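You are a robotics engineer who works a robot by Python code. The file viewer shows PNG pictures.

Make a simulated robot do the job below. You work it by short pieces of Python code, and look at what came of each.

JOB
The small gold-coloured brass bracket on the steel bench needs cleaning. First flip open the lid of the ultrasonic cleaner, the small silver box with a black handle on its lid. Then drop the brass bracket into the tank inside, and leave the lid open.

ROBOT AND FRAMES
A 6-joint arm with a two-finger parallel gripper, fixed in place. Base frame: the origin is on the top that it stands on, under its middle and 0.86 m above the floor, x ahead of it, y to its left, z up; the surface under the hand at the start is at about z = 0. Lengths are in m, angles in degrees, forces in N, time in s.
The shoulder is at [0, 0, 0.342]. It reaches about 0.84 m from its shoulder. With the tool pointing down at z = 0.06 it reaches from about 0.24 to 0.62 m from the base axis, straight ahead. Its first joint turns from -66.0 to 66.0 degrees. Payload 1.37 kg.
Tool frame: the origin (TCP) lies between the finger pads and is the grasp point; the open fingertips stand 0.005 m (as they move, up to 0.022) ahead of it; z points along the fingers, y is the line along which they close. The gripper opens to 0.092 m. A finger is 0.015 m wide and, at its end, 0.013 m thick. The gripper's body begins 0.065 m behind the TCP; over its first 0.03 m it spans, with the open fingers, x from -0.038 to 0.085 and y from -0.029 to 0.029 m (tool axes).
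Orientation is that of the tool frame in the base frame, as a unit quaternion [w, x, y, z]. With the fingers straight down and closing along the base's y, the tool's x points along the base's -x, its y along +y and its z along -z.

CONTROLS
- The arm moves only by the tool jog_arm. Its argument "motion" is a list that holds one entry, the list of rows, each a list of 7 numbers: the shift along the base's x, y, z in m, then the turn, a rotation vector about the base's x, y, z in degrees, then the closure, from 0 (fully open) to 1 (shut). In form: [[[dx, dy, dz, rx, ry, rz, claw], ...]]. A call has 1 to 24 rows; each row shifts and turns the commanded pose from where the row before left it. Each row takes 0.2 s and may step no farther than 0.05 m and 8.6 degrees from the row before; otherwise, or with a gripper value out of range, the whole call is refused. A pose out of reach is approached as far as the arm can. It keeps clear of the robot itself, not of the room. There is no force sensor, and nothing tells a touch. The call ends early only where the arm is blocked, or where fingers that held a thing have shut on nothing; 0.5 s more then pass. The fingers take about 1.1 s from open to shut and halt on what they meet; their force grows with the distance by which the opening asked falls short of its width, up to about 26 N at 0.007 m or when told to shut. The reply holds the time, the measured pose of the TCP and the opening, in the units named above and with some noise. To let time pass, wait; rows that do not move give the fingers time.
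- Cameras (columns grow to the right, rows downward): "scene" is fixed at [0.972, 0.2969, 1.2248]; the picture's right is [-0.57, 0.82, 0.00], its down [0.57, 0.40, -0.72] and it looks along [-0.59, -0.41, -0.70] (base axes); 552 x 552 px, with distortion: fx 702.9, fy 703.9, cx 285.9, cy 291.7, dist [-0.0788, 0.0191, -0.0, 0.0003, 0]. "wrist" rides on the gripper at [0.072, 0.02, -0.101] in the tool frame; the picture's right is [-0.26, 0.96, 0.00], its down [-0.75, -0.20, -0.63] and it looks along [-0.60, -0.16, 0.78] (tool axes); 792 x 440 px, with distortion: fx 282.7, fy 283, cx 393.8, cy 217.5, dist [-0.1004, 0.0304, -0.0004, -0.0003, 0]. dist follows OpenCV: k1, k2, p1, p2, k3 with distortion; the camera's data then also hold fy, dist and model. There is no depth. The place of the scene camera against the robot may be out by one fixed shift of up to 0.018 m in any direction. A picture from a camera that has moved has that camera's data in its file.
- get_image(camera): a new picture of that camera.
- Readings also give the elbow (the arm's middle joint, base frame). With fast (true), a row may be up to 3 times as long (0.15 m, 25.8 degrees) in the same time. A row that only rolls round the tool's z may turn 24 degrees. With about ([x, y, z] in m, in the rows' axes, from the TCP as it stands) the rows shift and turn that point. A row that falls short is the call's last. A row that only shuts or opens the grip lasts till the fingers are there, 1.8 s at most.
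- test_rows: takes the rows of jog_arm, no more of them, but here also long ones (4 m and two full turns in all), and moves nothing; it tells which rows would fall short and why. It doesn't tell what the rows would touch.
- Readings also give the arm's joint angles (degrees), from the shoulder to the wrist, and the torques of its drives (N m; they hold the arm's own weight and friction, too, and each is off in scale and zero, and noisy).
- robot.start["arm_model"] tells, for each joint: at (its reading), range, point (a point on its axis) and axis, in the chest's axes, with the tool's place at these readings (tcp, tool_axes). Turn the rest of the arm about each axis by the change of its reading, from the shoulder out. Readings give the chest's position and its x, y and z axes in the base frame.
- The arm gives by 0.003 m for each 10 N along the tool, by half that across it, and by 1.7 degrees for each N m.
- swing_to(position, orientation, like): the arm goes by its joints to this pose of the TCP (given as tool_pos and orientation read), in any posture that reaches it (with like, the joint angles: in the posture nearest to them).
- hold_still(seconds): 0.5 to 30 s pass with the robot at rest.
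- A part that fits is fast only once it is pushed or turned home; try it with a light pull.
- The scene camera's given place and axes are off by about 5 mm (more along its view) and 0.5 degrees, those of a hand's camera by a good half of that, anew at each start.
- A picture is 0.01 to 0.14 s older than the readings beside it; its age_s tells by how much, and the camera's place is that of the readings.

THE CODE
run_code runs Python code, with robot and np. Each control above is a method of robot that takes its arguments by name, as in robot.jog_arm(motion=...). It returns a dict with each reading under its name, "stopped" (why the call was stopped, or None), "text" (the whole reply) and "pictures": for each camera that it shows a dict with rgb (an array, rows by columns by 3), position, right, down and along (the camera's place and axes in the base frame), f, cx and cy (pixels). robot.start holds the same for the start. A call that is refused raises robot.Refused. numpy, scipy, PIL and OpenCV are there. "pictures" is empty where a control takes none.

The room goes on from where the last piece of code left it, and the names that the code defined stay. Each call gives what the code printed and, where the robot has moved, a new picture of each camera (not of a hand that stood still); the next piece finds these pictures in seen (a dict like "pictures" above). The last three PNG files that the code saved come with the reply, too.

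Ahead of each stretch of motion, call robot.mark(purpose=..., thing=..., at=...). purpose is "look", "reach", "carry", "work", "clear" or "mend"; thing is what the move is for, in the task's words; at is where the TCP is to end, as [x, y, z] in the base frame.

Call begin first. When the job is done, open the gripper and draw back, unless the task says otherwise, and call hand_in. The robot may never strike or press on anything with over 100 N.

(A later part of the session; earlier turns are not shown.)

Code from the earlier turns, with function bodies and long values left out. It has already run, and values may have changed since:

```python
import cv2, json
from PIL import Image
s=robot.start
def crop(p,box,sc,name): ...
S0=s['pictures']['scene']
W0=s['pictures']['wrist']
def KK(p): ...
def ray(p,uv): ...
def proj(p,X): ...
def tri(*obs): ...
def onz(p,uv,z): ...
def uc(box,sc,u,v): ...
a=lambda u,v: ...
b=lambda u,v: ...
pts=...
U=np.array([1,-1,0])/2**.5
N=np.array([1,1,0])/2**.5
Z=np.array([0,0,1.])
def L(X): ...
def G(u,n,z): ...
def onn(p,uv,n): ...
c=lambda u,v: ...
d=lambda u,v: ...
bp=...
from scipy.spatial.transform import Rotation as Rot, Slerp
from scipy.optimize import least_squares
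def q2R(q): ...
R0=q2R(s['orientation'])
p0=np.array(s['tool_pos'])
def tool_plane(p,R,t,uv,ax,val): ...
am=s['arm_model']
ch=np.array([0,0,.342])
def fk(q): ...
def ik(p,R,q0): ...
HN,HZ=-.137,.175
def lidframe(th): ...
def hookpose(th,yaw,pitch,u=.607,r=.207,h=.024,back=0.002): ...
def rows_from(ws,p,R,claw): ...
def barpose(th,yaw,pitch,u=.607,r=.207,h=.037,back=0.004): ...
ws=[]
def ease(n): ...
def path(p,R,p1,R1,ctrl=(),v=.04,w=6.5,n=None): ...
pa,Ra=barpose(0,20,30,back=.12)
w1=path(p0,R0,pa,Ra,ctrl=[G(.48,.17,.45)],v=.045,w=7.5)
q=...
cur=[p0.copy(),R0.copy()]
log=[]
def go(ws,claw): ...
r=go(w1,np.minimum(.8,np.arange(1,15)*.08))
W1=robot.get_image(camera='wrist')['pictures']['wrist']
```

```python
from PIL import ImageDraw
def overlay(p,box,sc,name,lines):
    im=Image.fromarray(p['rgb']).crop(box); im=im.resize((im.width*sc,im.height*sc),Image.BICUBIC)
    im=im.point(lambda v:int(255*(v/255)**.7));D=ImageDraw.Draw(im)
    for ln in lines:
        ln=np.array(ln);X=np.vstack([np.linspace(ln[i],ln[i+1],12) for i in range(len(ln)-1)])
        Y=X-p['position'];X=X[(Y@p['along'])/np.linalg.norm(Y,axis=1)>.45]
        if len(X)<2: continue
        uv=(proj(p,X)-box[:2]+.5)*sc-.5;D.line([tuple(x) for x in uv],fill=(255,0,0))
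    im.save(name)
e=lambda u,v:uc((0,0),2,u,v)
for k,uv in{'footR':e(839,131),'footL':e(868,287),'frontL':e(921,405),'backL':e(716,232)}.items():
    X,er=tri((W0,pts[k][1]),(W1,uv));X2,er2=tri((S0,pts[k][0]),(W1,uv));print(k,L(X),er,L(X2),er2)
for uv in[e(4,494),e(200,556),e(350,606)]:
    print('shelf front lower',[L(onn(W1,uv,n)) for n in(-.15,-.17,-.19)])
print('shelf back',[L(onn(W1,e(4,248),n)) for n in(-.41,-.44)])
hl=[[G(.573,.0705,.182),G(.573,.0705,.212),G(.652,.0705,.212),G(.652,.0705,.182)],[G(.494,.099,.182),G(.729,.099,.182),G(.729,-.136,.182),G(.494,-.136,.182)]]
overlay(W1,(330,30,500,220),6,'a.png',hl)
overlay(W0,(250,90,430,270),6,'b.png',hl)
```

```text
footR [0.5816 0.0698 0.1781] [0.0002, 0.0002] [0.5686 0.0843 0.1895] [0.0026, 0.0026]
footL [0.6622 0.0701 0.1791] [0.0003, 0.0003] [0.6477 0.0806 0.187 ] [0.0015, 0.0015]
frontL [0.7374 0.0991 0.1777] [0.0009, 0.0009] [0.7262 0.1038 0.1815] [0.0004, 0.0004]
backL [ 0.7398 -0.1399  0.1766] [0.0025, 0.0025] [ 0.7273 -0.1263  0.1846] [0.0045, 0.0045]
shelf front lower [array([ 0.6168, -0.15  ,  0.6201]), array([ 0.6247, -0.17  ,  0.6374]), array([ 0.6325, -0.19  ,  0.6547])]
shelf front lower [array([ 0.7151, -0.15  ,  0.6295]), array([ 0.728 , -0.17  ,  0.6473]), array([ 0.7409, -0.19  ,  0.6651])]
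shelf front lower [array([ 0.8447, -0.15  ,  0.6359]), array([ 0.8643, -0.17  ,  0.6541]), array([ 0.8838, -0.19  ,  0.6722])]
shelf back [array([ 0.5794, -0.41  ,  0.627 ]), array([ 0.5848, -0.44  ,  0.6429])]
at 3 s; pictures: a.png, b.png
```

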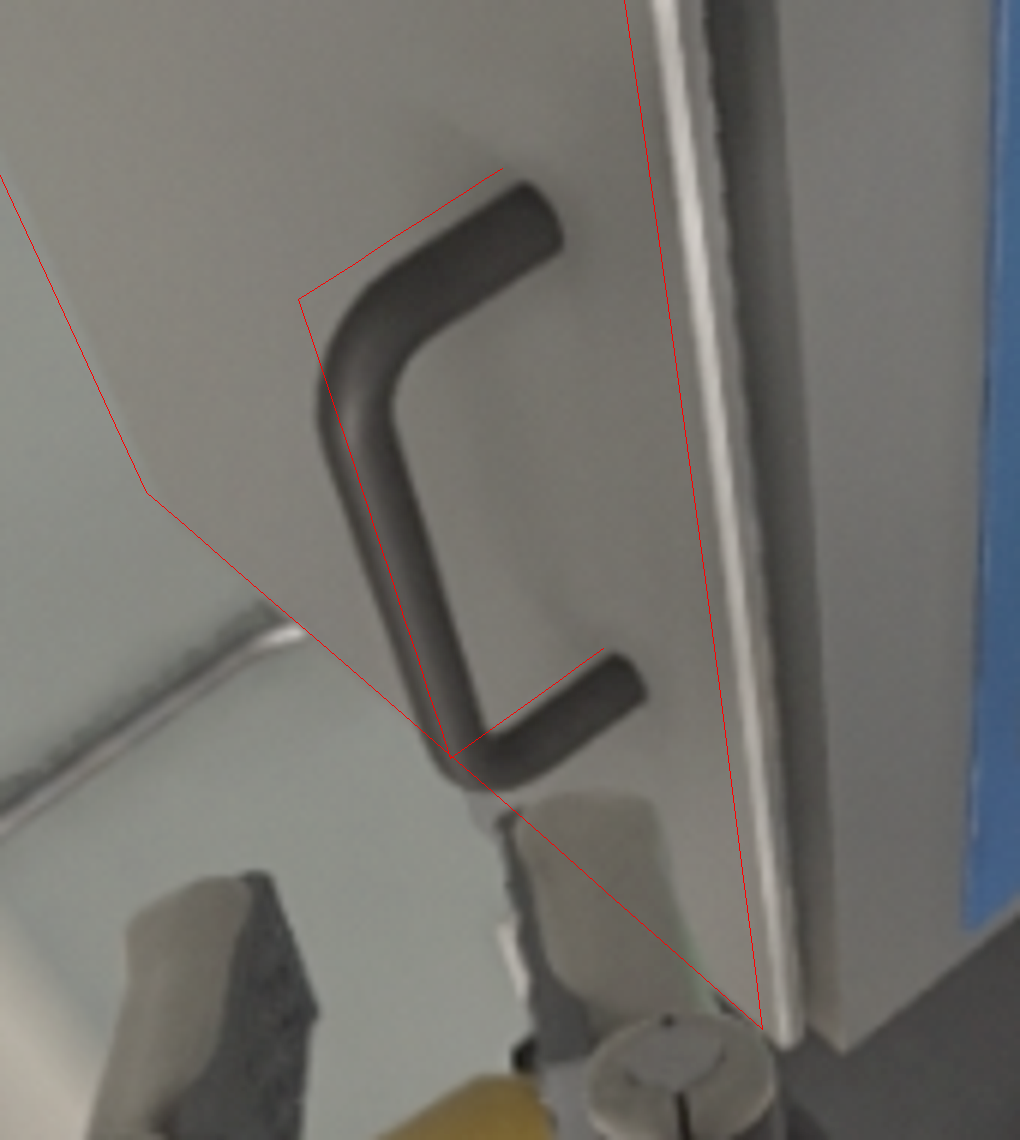

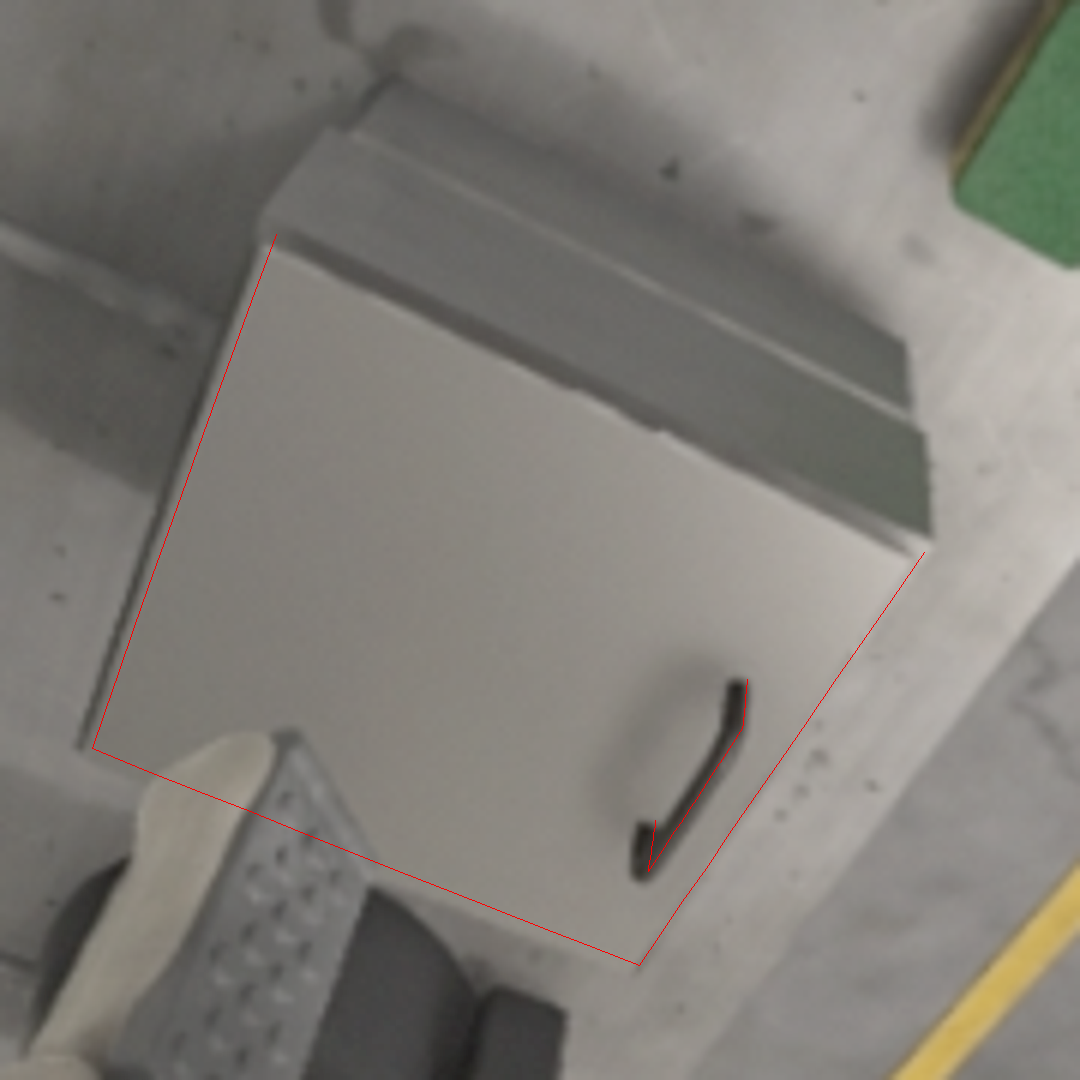

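```python
f=lambda u,v:uc((330,30),6,u,v)
for uv in[f(368,470),f(405,590),f(440,690),f(328,470),f(408,470)]:print('bar',L(onn(W1,uv,.070)))
R1=q2R(r['orientation']);p1=np.array(r['tool_pos'])
for x in(.006,.008,.011):print(x,tool_plane(W1,R1,p1,e(885,412),0,x),tool_plane(W1,R1,p1,e(692,454),0,x),tool_plane(W0,R0,p0,uc((480,145),7,583,487),0,x),tool_plane(W0,R0,p0,uc((225,200),7,178,530),0,x))
pb,Rb=barpose(0,21,14,u=.617,back=.045)
r=go(path(*cur,pb,Rb,v=.025,w=5),.8)
W2=robot.get_image(camera='wrist')['pictures']['wrist']
hl=[[G(.5816,.070,.1785),G(.5816,.070,.212),G(.662,.070,.212),G(.662,.070,.1785)],[G(.504,.099,.1785),G(.738,.099,.1785),G(.738,-.138,.1785),G(.504,-.138,.1785)]]
overlay(W2,(320,60,510,260),5,'a.png',hl)
```

```text
bar [0.599  0.07   0.2102]
bar [0.6193 0.07   0.2104]
bar [0.6391 0.07   0.21  ]
bar [0.5955 0.07   0.2153]
bar [0.6026 0.07   0.2048]
0.006 [ 0.006   0.0232 -0.011 ] [ 0.006  -0.0168 -0.0114] [ 0.006   0.0577 -0.0309] [ 0.006  -0.0575 -0.0311]
0.008 [ 0.008   0.0231 -0.0137] [ 0.008  -0.0156 -0.014 ] [ 0.008   0.0565 -0.033 ] [ 0.008  -0.0552 -0.0331]
0.011 [ 0.011   0.0231 -0.0176] [ 0.011  -0.0139 -0.018 ] [ 0.011   0.0548 -0.0362] [ 0.011  -0.0518 -0.0363]
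t: 4.7
tool_pos: [0.5041, -0.3478, 0.2207]
orientation: [-0.099, 0.191, 0.76, -0.614]
grip_width: 0.0186
joint angles: [16.7, 75.8, 0.0, 48.9, -75.5, 87.8, 40.2]
joint torques: [0.14, -17.2, -0.11, -3.54, -0.7, 0.31, 0.0]
elbow: [0.3414, -0.1023, 0.4002]
joints allow a turn about the tool's z of: [130.0, -210.0]
chest position: [-0.0006, 0.0006, 0.3423]
chest axes: [[1.0, 0.0, 0.0], [0.0, 1.0, 0.0], [0.0, 0.0, 1.0]]
stopped None L [0.6024 0.1105 0.2207] err [ 0.0015 -0.0002 -0.0015] [0.1275 0.1127 0.1847]
at 5 s; pictures: scene, wrist, a.png
```

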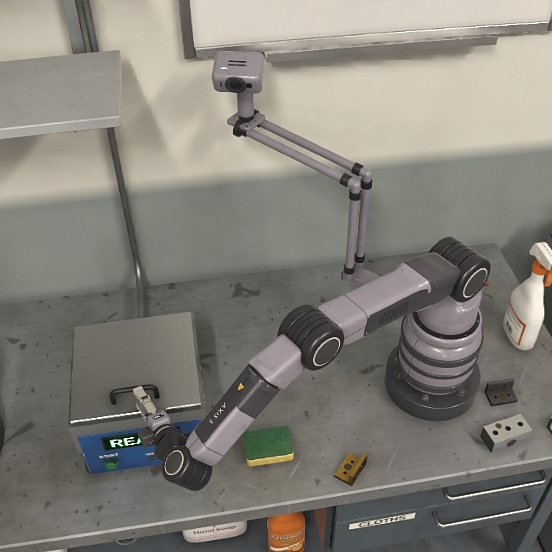

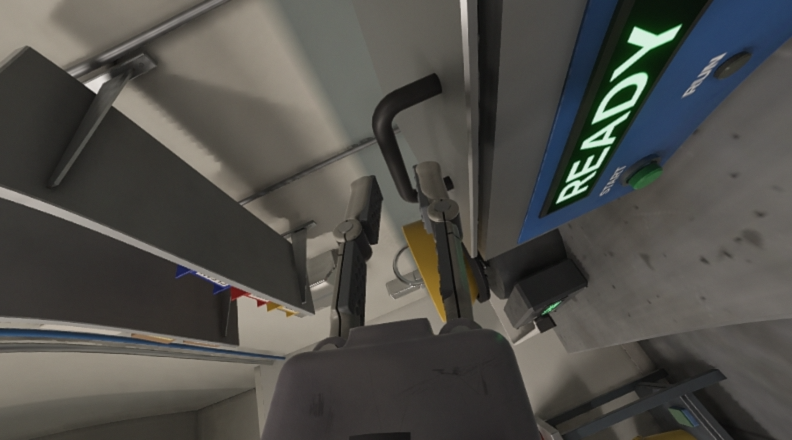

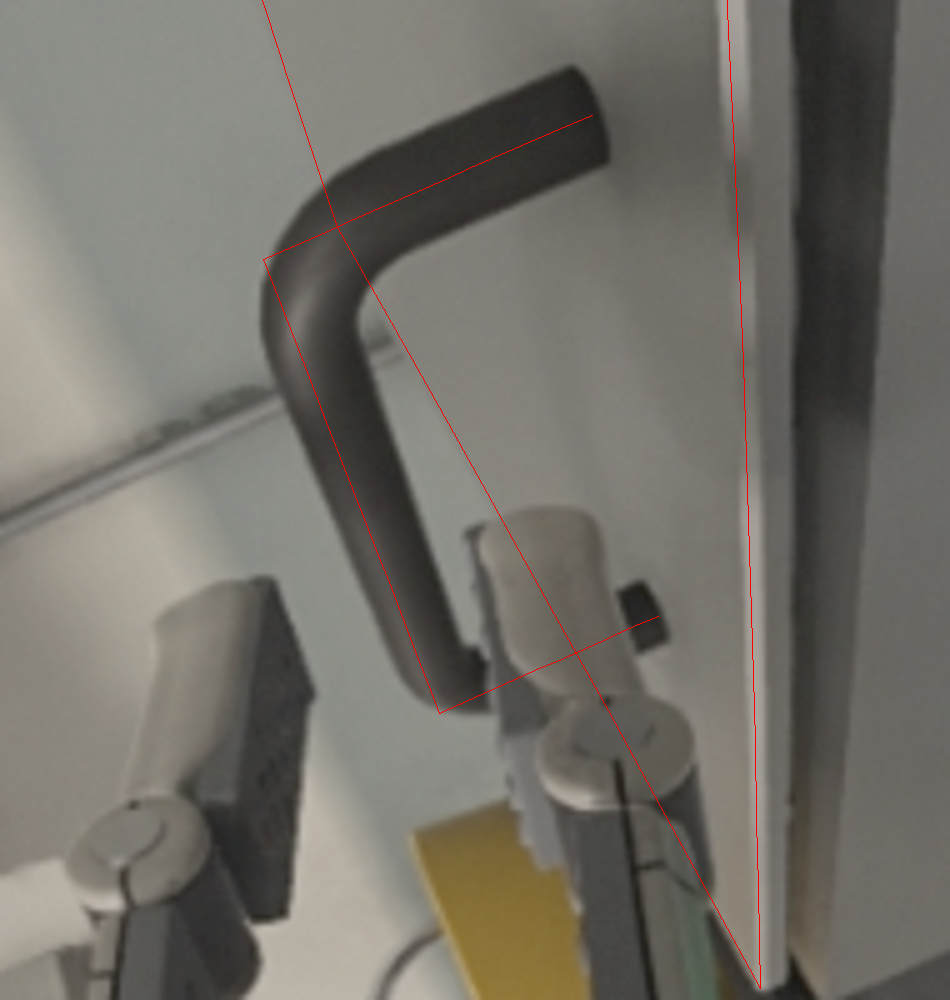

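```python
g=lambda u,v:uc((320,60),5,u,v)
R2=q2R(r['orientation']);p2=np.array(r['tool_pos'])
print(tool_plane(W2,R2,p2,g(274,578),0,.0075),tool_plane(W2,R2,p2,g(464,528),0,.0075))
print('shelf corner',L(tri((W2,(28,45)),(S0,(120,51)))[0]))
pc,Rc=barpose(0,22,11,u=.617,h=.0395,back=.003)
r=go(path(*cur,pc,Rc,n=4),.8)
W3=robot.get_image(camera='wrist')['pictures']['wrist']
hl[0]=[G(.5816,.070,.178),G(.5816,.070,.2103),G(.662,.070,.2103),G(.662,.070,.178)]
overlay(W3,(320,90,510,290),5,'a.png',hl)
```

```text
[ 0.0075 -0.0081  0.0202] [0.0075 0.011  0.0211]
shelf corner [ 0.5668 -0.4093  0.628 ]
t: 5.9
tool_pos: [0.4873, -0.3854, 0.2148]
orientation: [-0.103, 0.18, 0.747, -0.632]
grip_width: 0.0186
joint angles: [20.4, 76.4, 0.0, 50.9, -80.4, 85.5, 41.4]
joint torques: [0.37, -16.32, -0.1, -3.67, -0.82, 0.48, -0.01]
elbow: [0.3316, -0.1254, 0.3954]
joints allow a turn about the tool's z of: [130.0, -210.0]
chest position: [-0.0006, 0.0006, 0.3423]
chest axes: [[1.0, 0.0, 0.0], [0.0, 1.0, 0.0], [0.0, 0.0, 1.0]]
stopped None L [0.6171 0.0721 0.2148] err [ 0.0012 -0.0007 -0.0002] [ 0.1334 -0.1912 -0.1985]
at 6 s; pictures: scene, wrist, a.png
```

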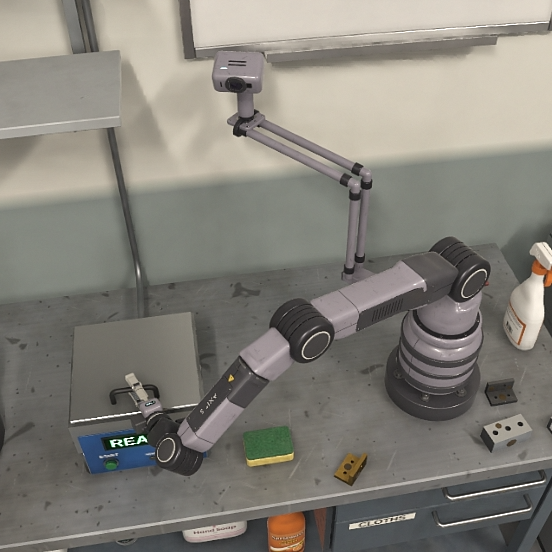

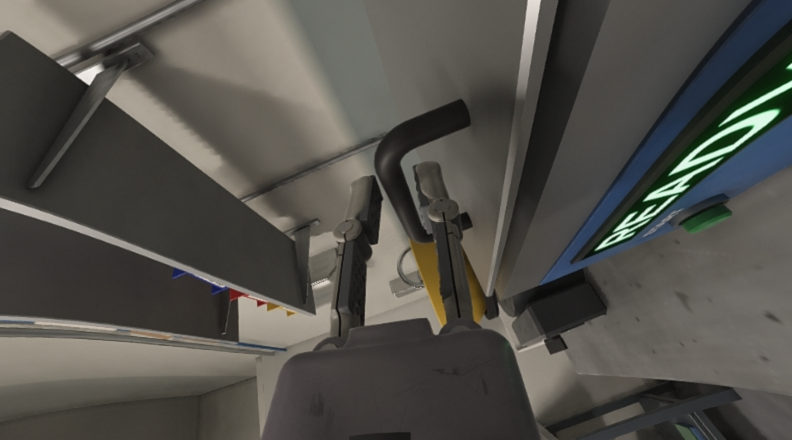

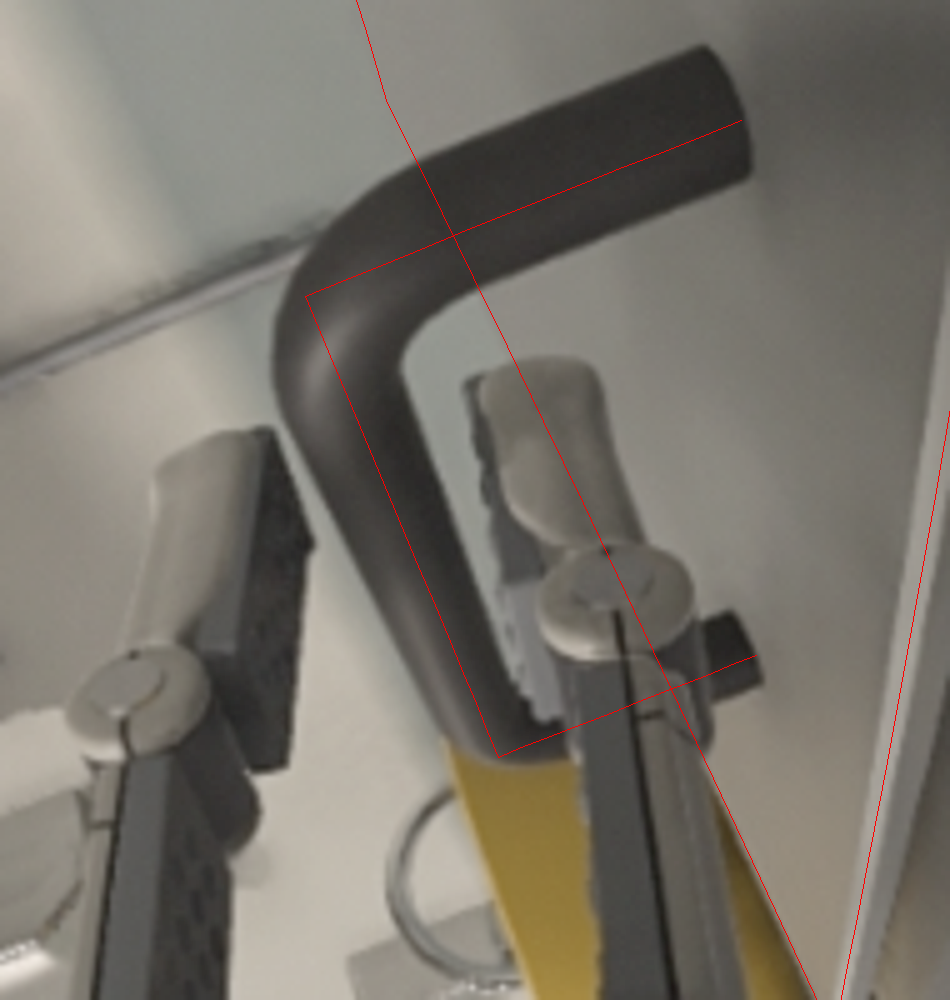

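```python
HN,HZ=-.139,.175
def arc(th,r_=.209,h=.038):
    return barpose(th,np.interp(th,[0,96],[22,27]),np.interp(th,[0,96],[11,-13]),u=np.interp(th,[0,96],[.617,.619]),r=r_,h=h,back=.003)
robot.mark(purpose='work',thing='lid of the ultrasonic cleaner',at=arc(96)[0].tolist())
ws=[(cur[0].copy(),cur[1].copy())]+[arc(t) for t in(1.5,4.5,9,14,19,24,29,34,38,40)]
r=go(ws,.865)
W4=robot.get_image(camera='wrist')['pictures']['wrist']
def lidlines(th,hn=None,hz=None):
    hn=HN if hn is None else hn;hz=HZ if hz is None else hz
    er,en=lidframe(th)
    return [[G(X@U,hn,hz)+(X@N-hn)*er+(X[2]-hz)*en for X in ln] for ln in hl]
overlay(W4,(320,90,510,290),5,'a.png',lidlines(40))
```

```text
t: 8.7
tool_pos: [0.4348, -0.436, 0.3404]
orientation: [0.023, 0.261, 0.855, -0.448]
grip_width: 0.0133
joint angles: [31.1, 48.5, 0.0, 68.3, -60.7, 61.4, 33.2]
joint torques: [3.6, -17.34, -0.08, -4.64, -1.02, 0.74, -0.05]
elbow: [0.2483, -0.149, 0.5579]
joints allow a turn about the tool's z of: [140.0, -200.0]
chest position: [-0.0006, 0.0006, 0.3423]
chest axes: [[1.0, 0.0, -0.0001], [0.0, 1.0, 0.0], [0.0001, 0.0, 1.0]]
stopped None L [ 0.6157 -0.0008  0.3404] err [-0.0009  0.0004  0.0002] [-0.1631 -0.2758  0.0981]
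at 9 s; pictures: scene, wrist, a.png
```

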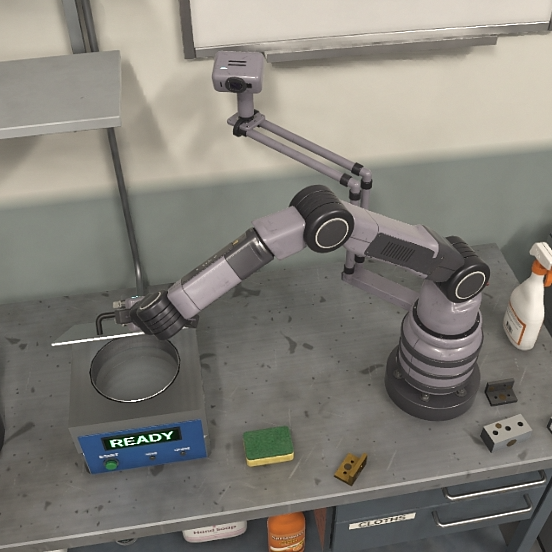

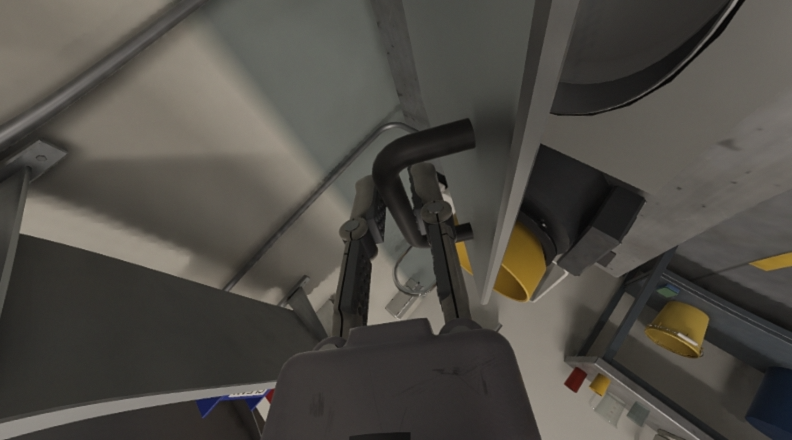

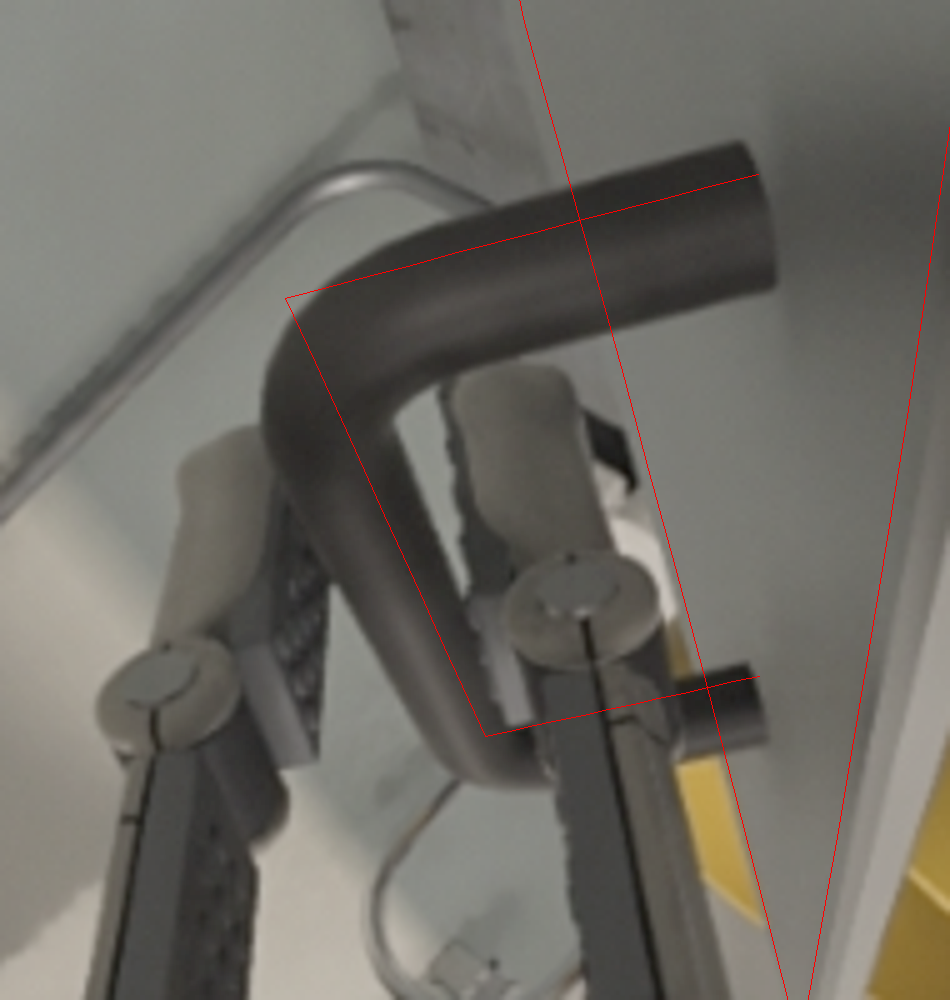

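```python
def onu(p,uv,u):
    o,d=ray(p,uv);return o+d*(u-o@U)/(d@U)
def inlid(X,th):
    er,en=lidframe(th);Y=X-G(0,HN,HZ);return np.array([Y@U,Y@er,Y@en])
h_=lambda u,v:uc((320,90),5,u,v)
print(inlid(onu(W3,h_(730,110),.5816),0),inlid(onu(W3,h_(750,645),.662),0))
print(inlid(onu(W4,h_(759,213),.5816),40),inlid(onu(W4,h_(757,703),.662),40))
S4=robot.get_image(camera='scene')['pictures']['scene']
def shift(A,Bp,box):
    x0,y0,x1,y1=box;gA=cv2.cvtColor(A['rgb'],cv2.COLOR_RGB2GRAY)[y0:y1,x0:x1].astype('f4');gB=cv2.cvtColor(Bp['rgb'],cv2.COLOR_RGB2GRAY)[y0:y1,x0:x1].astype('f4')
    return cv2.findTransformECC(gA,gB,np.eye(2,3,dtype='f4'),cv2.MOTION_EUCLIDEAN)
print(shift(S0,S4,(85,430,200,465)))
crop(S4,(40,285,230,485),5,'a.png')
ws=[arc(t,.209+.009*t/96) for t in(45,55,65,75,85,90,96)]
q=np.array(r['joint angles'])
for p,R in ws:
    q,e_=ik(p,R,q);print(L(p),q.round(1),L(fk(q)[2][5]))
```

```text
[0.5816 0.2076 0.0033] [0.662  0.2074 0.0031]
[0.5816 0.2122 0.0038] [0.662  0.2122 0.0041]
(0.9998588610651066, array([[ 1.    , -0.    , -0.0042],
       [ 0.    ,  1.    , -0.0049]], dtype=float32))
[ 0.6167 -0.0132  0.3546] [ 33.2  46.2   0.   68.4 -56.7  59.2  29.8] [0.5368 0.1124 0.479 ]
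[ 0.6169 -0.0456  0.3744] [ 38.4  42.6   0.   68.3 -47.8  54.2  22. ] [0.5354 0.0622 0.5135]
[ 0.6171 -0.0812  0.3883] [ 44.2  40.5   0.   66.8 -36.7  50.5  12.1] [0.534  0.0072 0.5397]
[ 0.6173 -0.1187  0.396 ] [ 50.5  40.2   0.   64.  -23.8  49.    0.7] [ 0.5326 -0.0512  0.5569]
[ 0.6174 -0.1572  0.397 ] [ 56.9  41.6   0.   59.7 -10.5  49.9 -10.8] [ 0.5312 -0.1115  0.5647]
[ 0.6175 -0.1765  0.3951] [ 60.   42.9   0.   57.   -4.1  51.4 -16. ] [ 0.5305 -0.1419  0.5649]
[ 0.6176 -0.1993  0.3905] [ 63.6  45.2   0.   53.2   3.   53.9 -21.4] [ 0.5296 -0.1782  0.5621]
at 9 s; pictures: a.png
```

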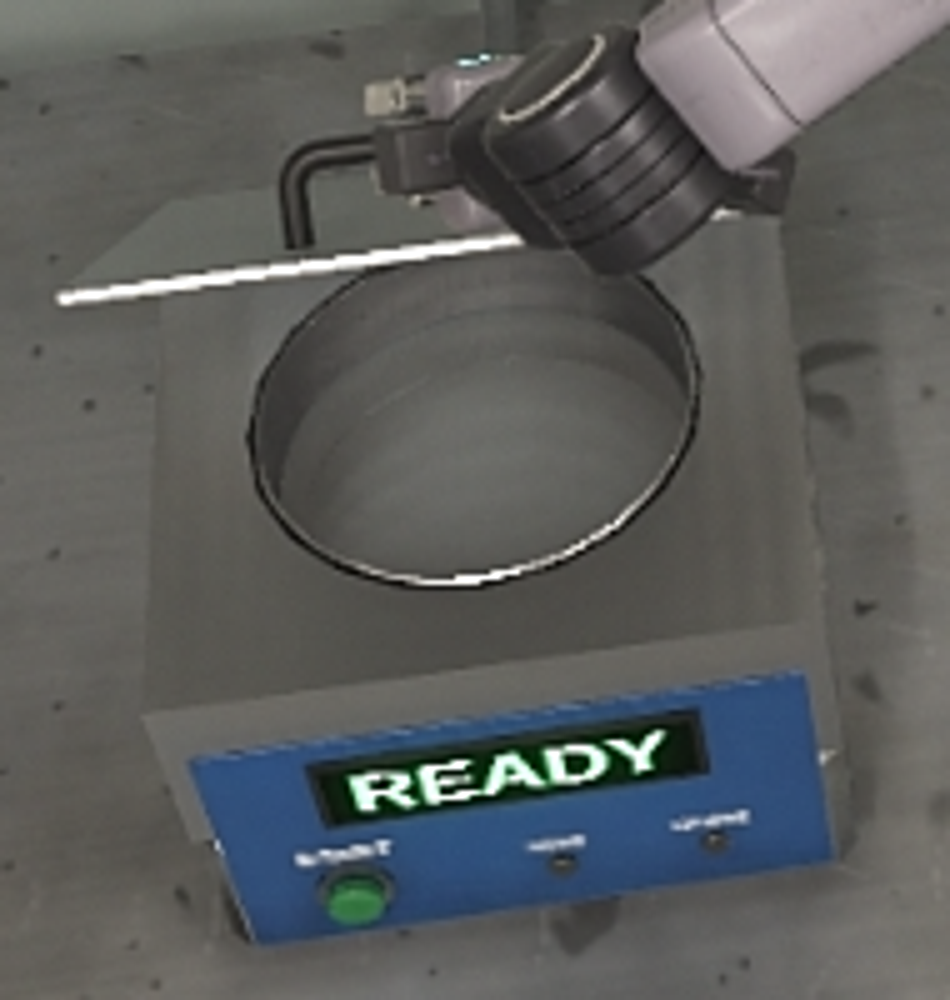

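```python
ws=[arc(t,.209+np.interp(t,[40,50,86],[0,.0045,.011])) for t in(43,48,54,60,66,72,78,83,86)]
r=go(ws,.865)
W5=robot.get_image(camera='wrist')['pictures']['wrist']
overlay(W5,(320,90,510,290),5,'a.png',lidlines(86,-.146,.18))
```

```text
t: 10.9
tool_pos: [0.3244, -0.5493, 0.4004]
orientation: [0.165, 0.343, 0.903, -0.2]
grip_width: 0.0133
joint angles: [57.3, 41.6, 0.0, 59.0, -9.2, 50.4, -11.7]
joint torques: [3.47, -15.07, -0.11, -6.38, -0.73, -0.51, -0.06]
elbow: [0.1389, -0.2179, 0.5902]
joints allow a turn about the tool's z of: [180.0, -160.0]
chest position: [-0.0006, 0.0006, 0.3423]
chest axes: [[1.0, 0.0, 0.0], [0.0, 1.0, 0.0], [0.0, 0.0, 1.0]]
stopped None L [ 0.6178 -0.159   0.4004] err [0.0003 0.0019 0.0007] [-0.0391 -0.2432  0.0316]
at 11 s; pictures: scene, wrist, a.png
```

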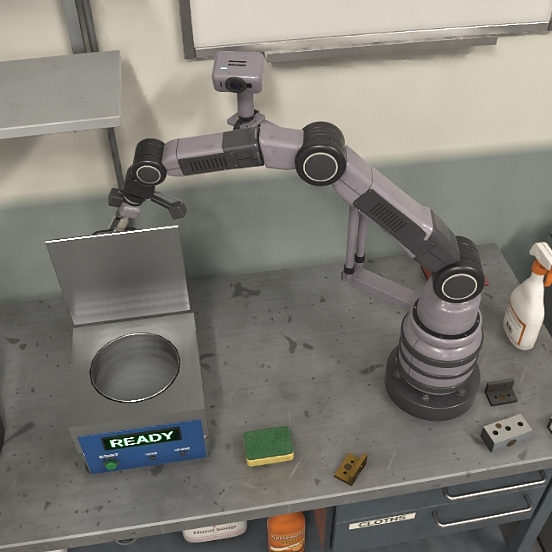

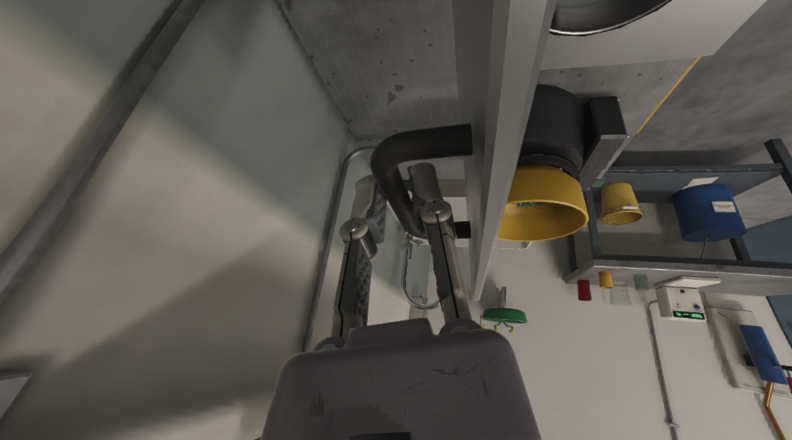

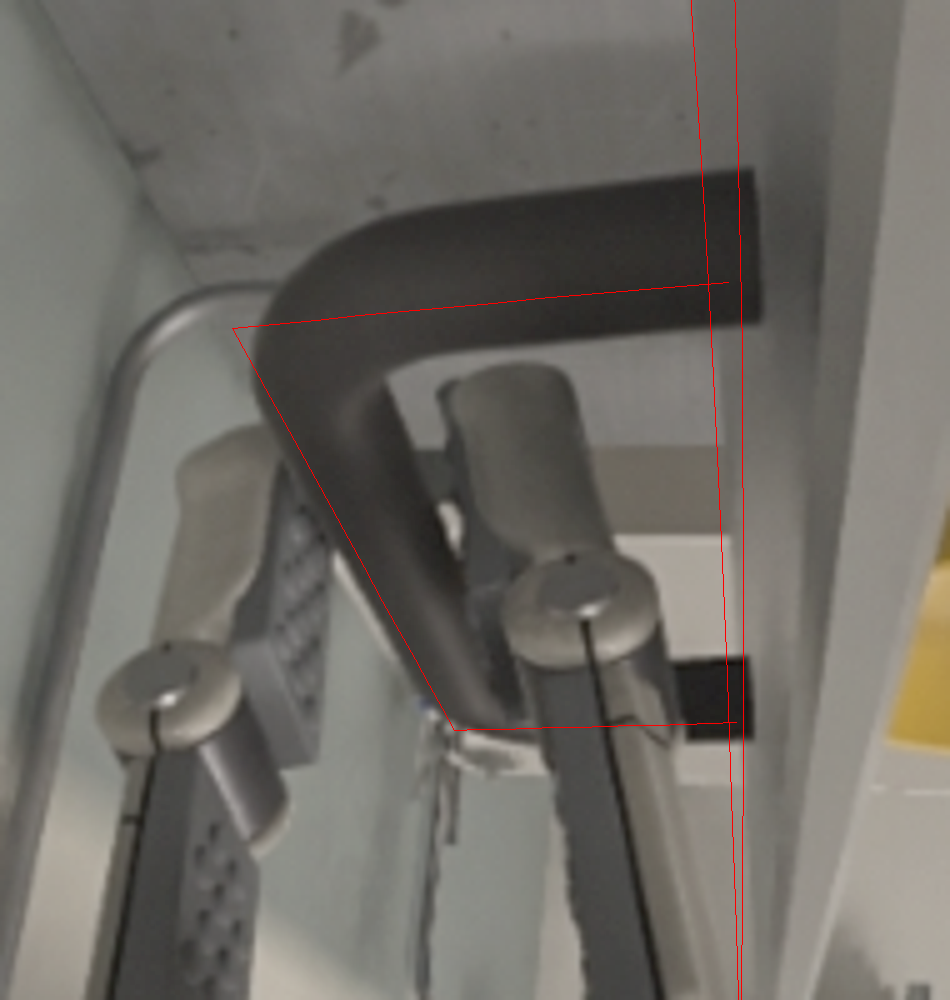

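```python
print(L(onu(W5,h_(758,245),.5816)),L(onu(W5,h_(752,697),.662)))
HN,HZ=-.143,.18
def arc2(th): return barpose(th,np.interp(th,[86,97],[26.5,27]),np.interp(th,[86,97],[-10.5,-15]),u=.619,r=.215,h=.033,back=.003)
print(L(arc2(86)[0]),L(cur[0]))
ws=[arc2(t) for t in(88,90.5,93,95.5,97)]
q=np.array(r['joint angles'])
for p,R in ws:
    q,e_=ik(p,R,q);print(L(p),q.round(1),L(fk(q)[2][5]))
assert q[0]<64
r=go(ws,.865)
W6=robot.get_image(camera='wrist')['pictures']['wrist']
overlay(W6,(320,90,510,290),5,'a.png',lidlines(97))
S6=robot.get_image(camera='scene')['pictures']['scene'];print(shift(S0,S6,(85,430,200,465)))
```

```text
[ 0.5816 -0.1272  0.3926] [ 0.662  -0.1273  0.3922]
[ 0.6177 -0.1602  0.3994] [ 0.6175 -0.1609  0.3997]
[ 0.6177 -0.1679  0.3986] [ 58.5  42.2   0.   57.9  -7.1  51.1 -13.7] [ 0.5309 -0.1279  0.5675]
[ 0.6177 -0.1773  0.3973] [ 60.   42.9   0.   56.6  -4.5  51.7 -15.9] [ 0.5305 -0.1417  0.567 ]
[ 0.6176 -0.1867  0.3956] [ 61.4  43.7   0.   55.3  -2.   52.4 -18. ] [ 0.5302 -0.1555  0.566 ]
[ 0.6176 -0.196   0.3935] [ 62.7  44.6   0.   53.9   0.5  53.2 -20. ] [ 0.5298 -0.1693  0.5644]
[ 0.6176 -0.2016  0.392 ] [ 63.5  45.1   0.   53.1   1.9  53.8 -21.2] [ 0.5296 -0.1775  0.5632]
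t: 12.3
tool_pos: [0.2965, -0.5774, 0.3934]
orientation: [0.191, 0.357, 0.902, -0.152]
grip_width: 0.0152
joint angles: [63.2, 44.7, 0.0, 53.5, 1.9, 53.7, -20.8]
joint torques: [10.92, -13.11, -0.05, -5.19, -1.98, -1.04, -0.13]
elbow: [0.1233, -0.2431, 0.579]
joints allow a turn about the tool's z of: [190.0, -150.0]
chest position: [-0.0006, 0.0006, 0.3423]
chest axes: [[1.0, 0.0, 0.0], [0.0, 1.0, -0.0001], [0.0, 0.0001, 1.0]]
stopped None L [ 0.6179 -0.1986  0.3934] err [0.0003 0.003  0.0014] [-0.0847 -0.2012 -0.0764]
(0.9998717739299721, array([[ 1.    , -0.0002, -0.0023],
       [ 0.0002,  1.    , -0.0162]], dtype=float32))
at 12 s; pictures: scene, wrist, a.png
```

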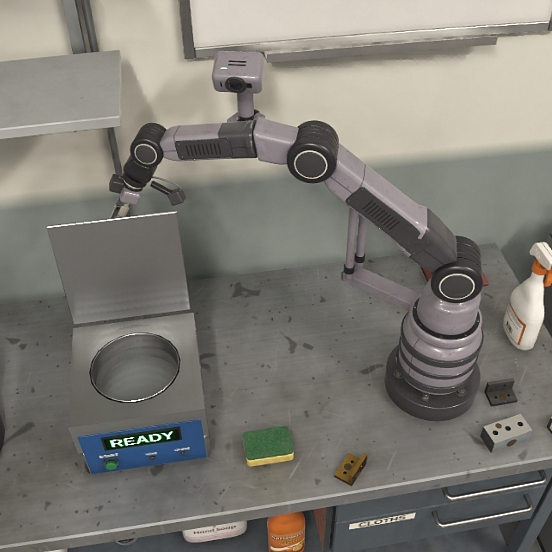

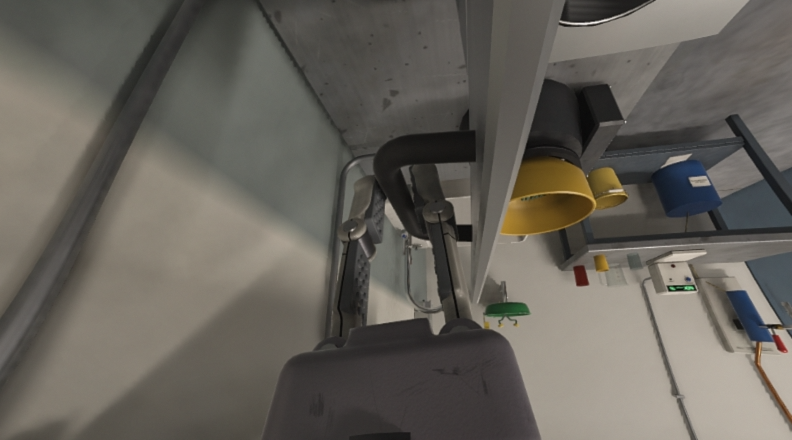

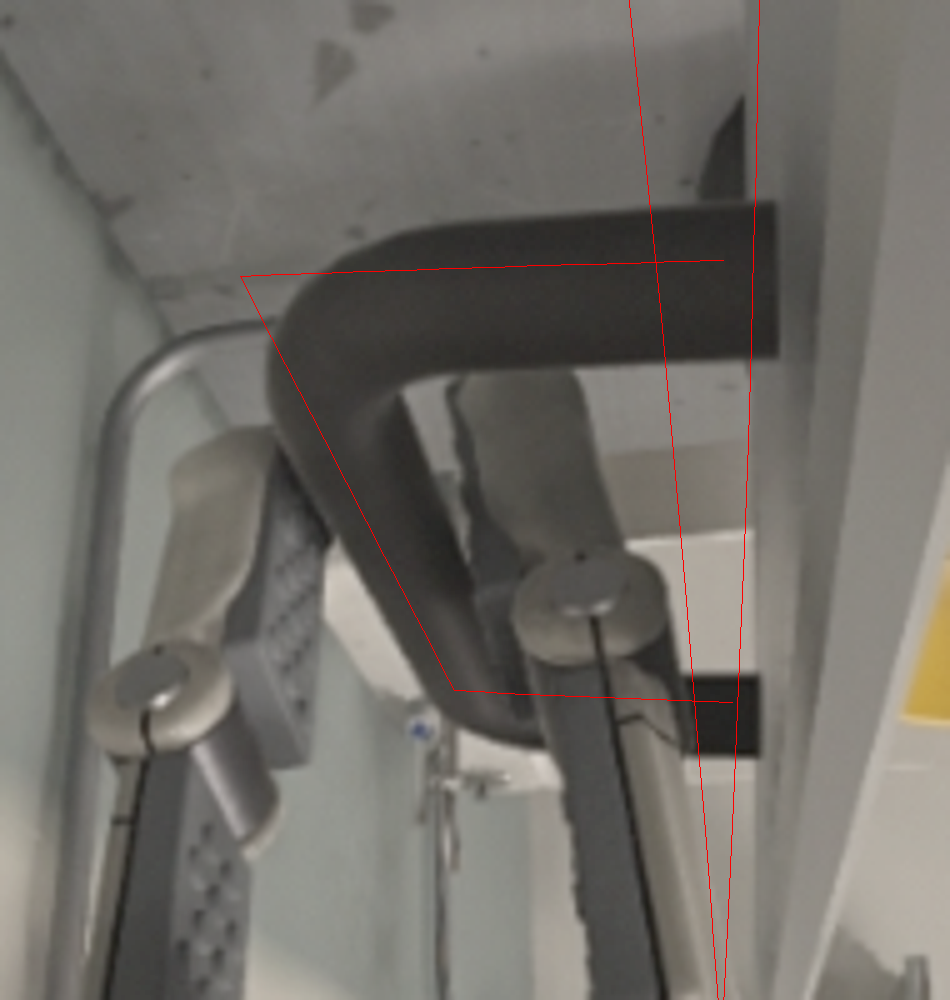

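```python
Xf=L(onu(W6,h_(778,280),.5816));print(Xf,np.degrees(np.arctan2(Xf[2]-HZ,Xf[1]-HN))+.5)
for k in('c1','c2','hole'):print(k,onz(W0,bp[k][1],.007))
for k in('t1','t2','t3'):print(k,onz(W0,bp[k][1],.034))
pe,Re=cur[0].copy(),cur[1].copy();zt=Re[:,2];yt=Re[:,1]
ws=[(pe+.0038*yt,Re)]+[(pe+.0038*yt-d_*zt,Re) for d_ in(.003,.014,.032,.055,.075)]
q=np.array(r['joint angles'])
for p,R in ws:
    q,e_=ik(p,R,q);print(L(p),q.round(1),L(fk(q)[2][5]));assert q[0]<64
robot.mark(purpose='clear',thing='lid of the ultrasonic cleaner',at=ws[-1][0].tolist())
r=go(ws,.825)
```

```text
[ 0.5816 -0.1638  0.3936] 96.06406800714109
c1 [ 0.2598 -0.055   0.007 ]
c2 [ 0.3199 -0.0534  0.007 ]
hole [ 0.2891 -0.0407  0.007 ]
t1 [ 0.2588 -0.0162  0.034 ]
t2 [ 0.3184 -0.0124  0.034 ]
t3 [ 0.3183 -0.0213  0.034 ]
[ 0.6176 -0.1978  0.3915] [ 63.2  44.9   0.   53.7   1.7  53.4 -20.8] [ 0.5296 -0.1737  0.5627]
[ 0.6163 -0.1974  0.3941] [ 63.2  44.5   0.   53.9   1.7  53.6 -20.8] [ 0.5283 -0.1734  0.5653]
[ 0.6113 -0.1961  0.4038] [ 63.2  43.2   0.   54.4   1.7  54.3 -20.8] [ 0.5233 -0.172   0.5751]
[ 0.6031 -0.1939  0.4197] [ 63.2  41.2   0.   55.1   1.7  55.7 -20.8] [ 0.5151 -0.1698  0.5909]
[ 0.5927 -0.191   0.44  ] [ 63.3  38.8   0.   55.5   1.7  57.6 -20.8] [ 0.5047 -0.1669  0.6112]
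[ 0.5836 -0.1885  0.4577] [ 63.4  36.9   0.   55.5   1.7  59.6 -20.8] [ 0.4956 -0.1644  0.6289]
t: 14.0
tool_pos: [0.2802, -0.5475, 0.4589]
orientation: [0.189, 0.358, 0.902, -0.151]
grip_width: 0.0168
joint angles: [63.4, 37.1, 0.0, 54.8, 1.6, 60.1, -20.6]
joint torques: [-0.14, -13.18, 0.02, -5.29, 0.0, -0.22, 0.0]
elbow: [0.1091, -0.2134, 0.6099]
joints allow a turn about the tool's z of: [190.0, -150.0]
chest position: [-0.0006, 0.0006, 0.3423]
chest axes: [[1.0, 0.0, 0.0], [0.0, 1.0, 0.0], [0.0, 0.0, 1.0]]
stopped None L [ 0.5853 -0.189   0.4589] err [ 0.0017 -0.0005  0.0012] [ 0.122  -0.0526 -0.1929]
at 14 s; pictures: scene, wrist
```

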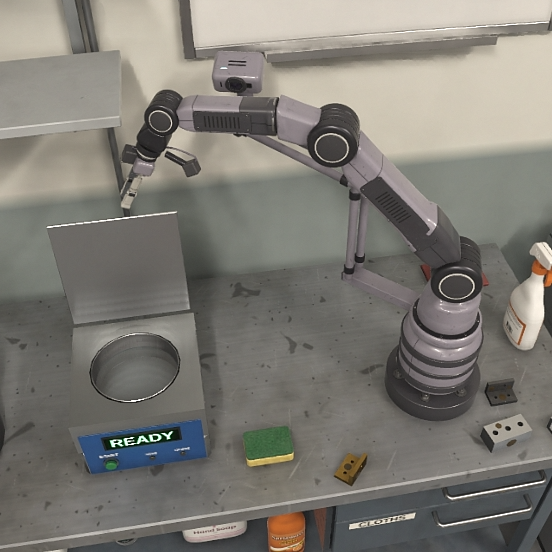

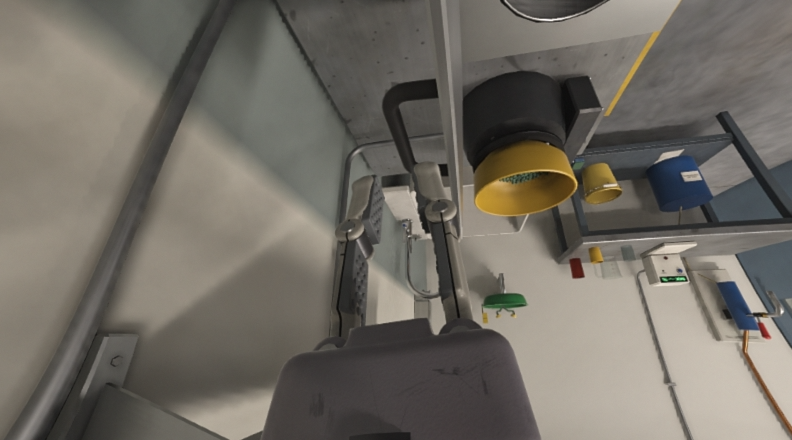

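```python
Rd=np.diag([-1.,1,-1])
def down(yaw): return Rot.from_euler('z',yaw,degrees=True).as_matrix()@Rd
pg=np.array([.289,-.0175,.095])
ws=path(*cur,pg,down(2),ctrl=[G(.53,-.09,.53),G(.27,.19,.32)],v=.048)
q=np.array(r['joint angles'])
for p,R in ws:
    q,e_=ik(p,R,q);print(L(p),q.round(1))
cl=np.interp(np.arange(len(ws)),[3,10],[.825,.6])
t=robot.test_rows(motion=[rows_from(ws,*cur,cl)])['text'];print(t)
if 'every row' in t:
    robot.mark(purpose='reach',thing='brass bracket',at=[.289,-.0175,.034])
    r=go(ws,cl)
    W7=robot.get_image(camera='wrist')['pictures']['wrist'];crop(W7,(290,20,500,240),5,'a.png')
```

```text
[ 0.5738 -0.172   0.4666] [ 62.1  34.4   0.   58.    1.3  60.4 -20.8]
[ 0.5593 -0.1505  0.4716] [ 60.3  30.9   0.   62.8   0.8  60.  -20.6]
[ 0.5409 -0.1255  0.4715] [ 58.1  27.    0.   69.2   0.2  58.7 -20.4]
[ 0.5196 -0.0982  0.4663] [ 55.6  23.    0.   76.4  -0.5  56.9 -19.9]
[ 0.496  -0.0695  0.4564] [ 52.6  19.2   0.   84.   -1.2  54.7 -19.1]
[ 0.4709 -0.04    0.4424] [ 49.2  15.8   0.   91.5  -2.1  52.2 -17.9]
[ 0.4447 -0.0104  0.4246] [ 45.3  12.9   0.   98.9  -3.   49.5 -16.2]
[0.418  0.0189 0.4036] [ 41.1  10.8   0.  105.9  -4.   46.5 -14.1]
[0.3912 0.0472 0.3796] [ 36.4   9.5   0.  112.5  -5.   43.2 -11.5]
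[0.3648 0.0742 0.3531] [ 31.5   9.3   0.  118.6  -6.   39.4  -8.6]
[0.3394 0.0993 0.3245] [ 26.5  10.3   0.  124.   -6.9  35.1  -5.5]
[0.3153 0.1221 0.2943] [ 21.6  12.5   0.  128.6  -7.7  30.3  -2.3]
[0.293  0.1421 0.2629] [ 17.   15.9   0.  132.3  -8.5  24.9   0.7]
[0.2731 0.1588 0.231 ] [ 12.9  20.3   0.  135.2  -9.4  19.3   3.4]
[0.2558 0.1721 0.1993] [  9.5  25.5   0.  137.2 -10.5  13.6   5.8]
[0.2415 0.1817 0.1688] [  6.9  31.    0.  138.3 -12.5   8.2   8.4]
[0.2303 0.1879 0.1405] [  5.1  36.4   0.  138.7 -18.4   3.5  14.3]
[0.2222 0.191  0.1155] [  4.   41.3   0.  138.6  39.5  -0.8 -44.2]
[0.2167 0.192  0.095 ] [  3.5  45.4   0.  138.2  -0.   -3.5  -5.4]
would fall short: row 18, 19 (row 18: the arm can't take that pose from this posture; short by 0.006 m and 0.0 degrees; another posture of the arm reaches the last pose)
at 14 s; pictures: scene, wrist
```

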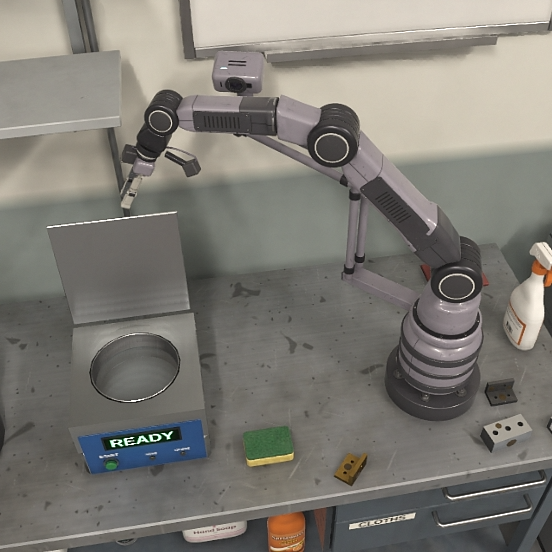

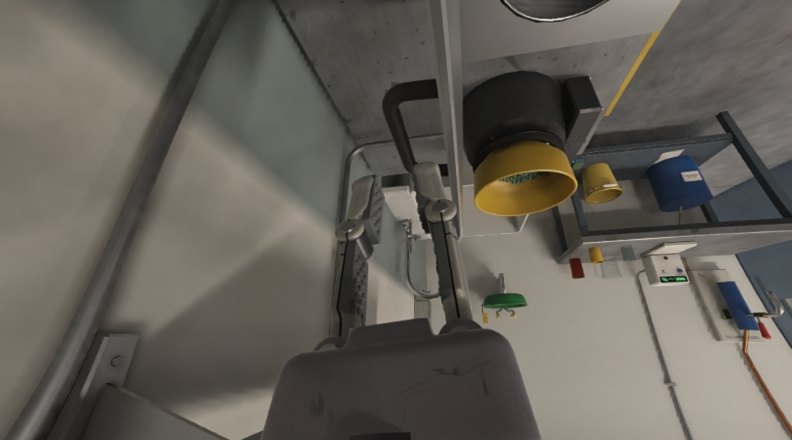

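```python
def lean(yaw,a): return Rot.from_euler('z',yaw,degrees=True).as_matrix()@Rot.from_euler('y',a,degrees=True).as_matrix()@Rd
Rg=lean(2,15);print(Rg[:,2])
pgr=np.array([.292,-.0175,.035]);pg=pgr-.06*Rg[:,2]
ws=path(*cur,pg,Rg,ctrl=[G(.53,-.09,.53),G(.30,.21,.32)],v=.048)
q=np.array(r['joint angles'])
for p,R in ws+[(pgr,Rg)]:
    q,e_=ik(p,R,q);print(L(p),q.round(1))
cl=np.interp(np.arange(len(ws)),[3,10],[.825,.6])
t=robot.test_rows(motion=[rows_from(ws+[(pgr,Rg)],*cur,.6)])['text'];print(t)
if 'every row' in t and q[5]>8:
    robot.mark(purpose='reach',thing='brass bracket',at=pgr.tolist())
    r=go(ws,cl)
    W7=robot.get_image(camera='wrist')['pictures']['wrist'];crop(W7,(290,20,500,240),5,'a.png')
```

```text
[-0.2587 -0.009  -0.9659]
[ 0.574  -0.1718  0.4666] [ 61.9  34.7   0.   57.4   0.9  61.  -20.5]
[ 0.5602 -0.1497  0.4716] [ 59.9  31.6   0.   61.5  -0.2  61.5 -20. ]
[ 0.5429 -0.1237  0.4714] [ 57.4  28.1   0.   67.   -1.4  61.1 -19.2]
[ 0.523  -0.0952  0.4661] [ 54.5  24.6   0.   73.4  -2.7  60.3 -18. ]
[ 0.5012 -0.065   0.4561] [ 51.   21.3   0.   80.1  -4.1  59.2 -16.5]
[ 0.4779 -0.034   0.4419] [ 47.2  18.6   0.   86.8  -5.6  57.8 -14.5]
[ 0.4535 -0.0027  0.4239] [ 42.9  16.4   0.   93.3  -6.9  56.4 -12.2]
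[0.4286 0.0281 0.4025] [38.3 15.1  0.  99.3 -8.1 54.7 -9.5]
[0.4036 0.0581 0.3782] [ 33.4  14.6   0.  104.9  -9.   52.7  -6.7]
[0.3788 0.0865 0.3514] [ 28.5  15.2   0.  109.9  -9.6  50.4  -3.8]
[0.3546 0.1128 0.3225] [ 23.6  16.7   0.  114.2  -9.8  47.6  -1.2]
[0.3315 0.1365 0.292 ] [ 19.   19.4   0.  117.7  -9.6  44.4   1. ]
[0.3099 0.1571 0.2603] [ 14.8  22.9   0.  120.5  -9.1  41.    2.6]
[0.2901 0.1742 0.2283] [ 11.1  27.1   0.  122.4  -8.3  37.3   3.5]
[0.2726 0.1874 0.1965] [  8.1  31.7   0.  123.6  -7.3  33.7   3.5]
[0.2577 0.1968 0.1661] [  5.8  36.5   0.  124.1  -6.1  30.2   2.8]
[0.2455 0.2025 0.1379] [  4.1  41.1   0.  124.1  -4.9  27.2   1.6]
[0.2362 0.2051 0.1132] [  3.   45.3   0.  123.9  -3.8  24.7   0. ]
[0.2294 0.2055 0.093 ] [  2.4  48.8   0.  123.4  -3.   22.8  -1.6]
[0.2188 0.1941 0.035 ] [  2.6  58.2   0.  123.5  -5.2  13.3   0.6]
every row is in reach
t: 18.2
tool_pos: [0.3083, -0.0193, 0.0937]
orientation: [-0.13, -0.015, 0.991, -0.002]
grip_width: 0.0363
joint angles: [2.7, 48.6, 0.0, 123.2, -2.9, 23.1, -1.6]
joint torques: [0.55, -11.29, -0.01, -0.83, 0.04, 0.19, -0.06]
elbow: [0.2879, -0.0131, 0.5559]
joints allow a turn about the tool's z of: [170.0, -170.0]
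chest position: [-0.0006, 0.0006, 0.3423]
chest axes: [[1.0, 0.0, 0.0], [0.0, 1.0, 0.0], [0.0, 0.0, 1.0]]
stopped None L [0.2316 0.2044 0.0937] err [ 0.0022 -0.0011  0.0007] [-0.0019 -0.0532 -0.2652]
at 18 s; pictures: scene, wrist, a.png
```

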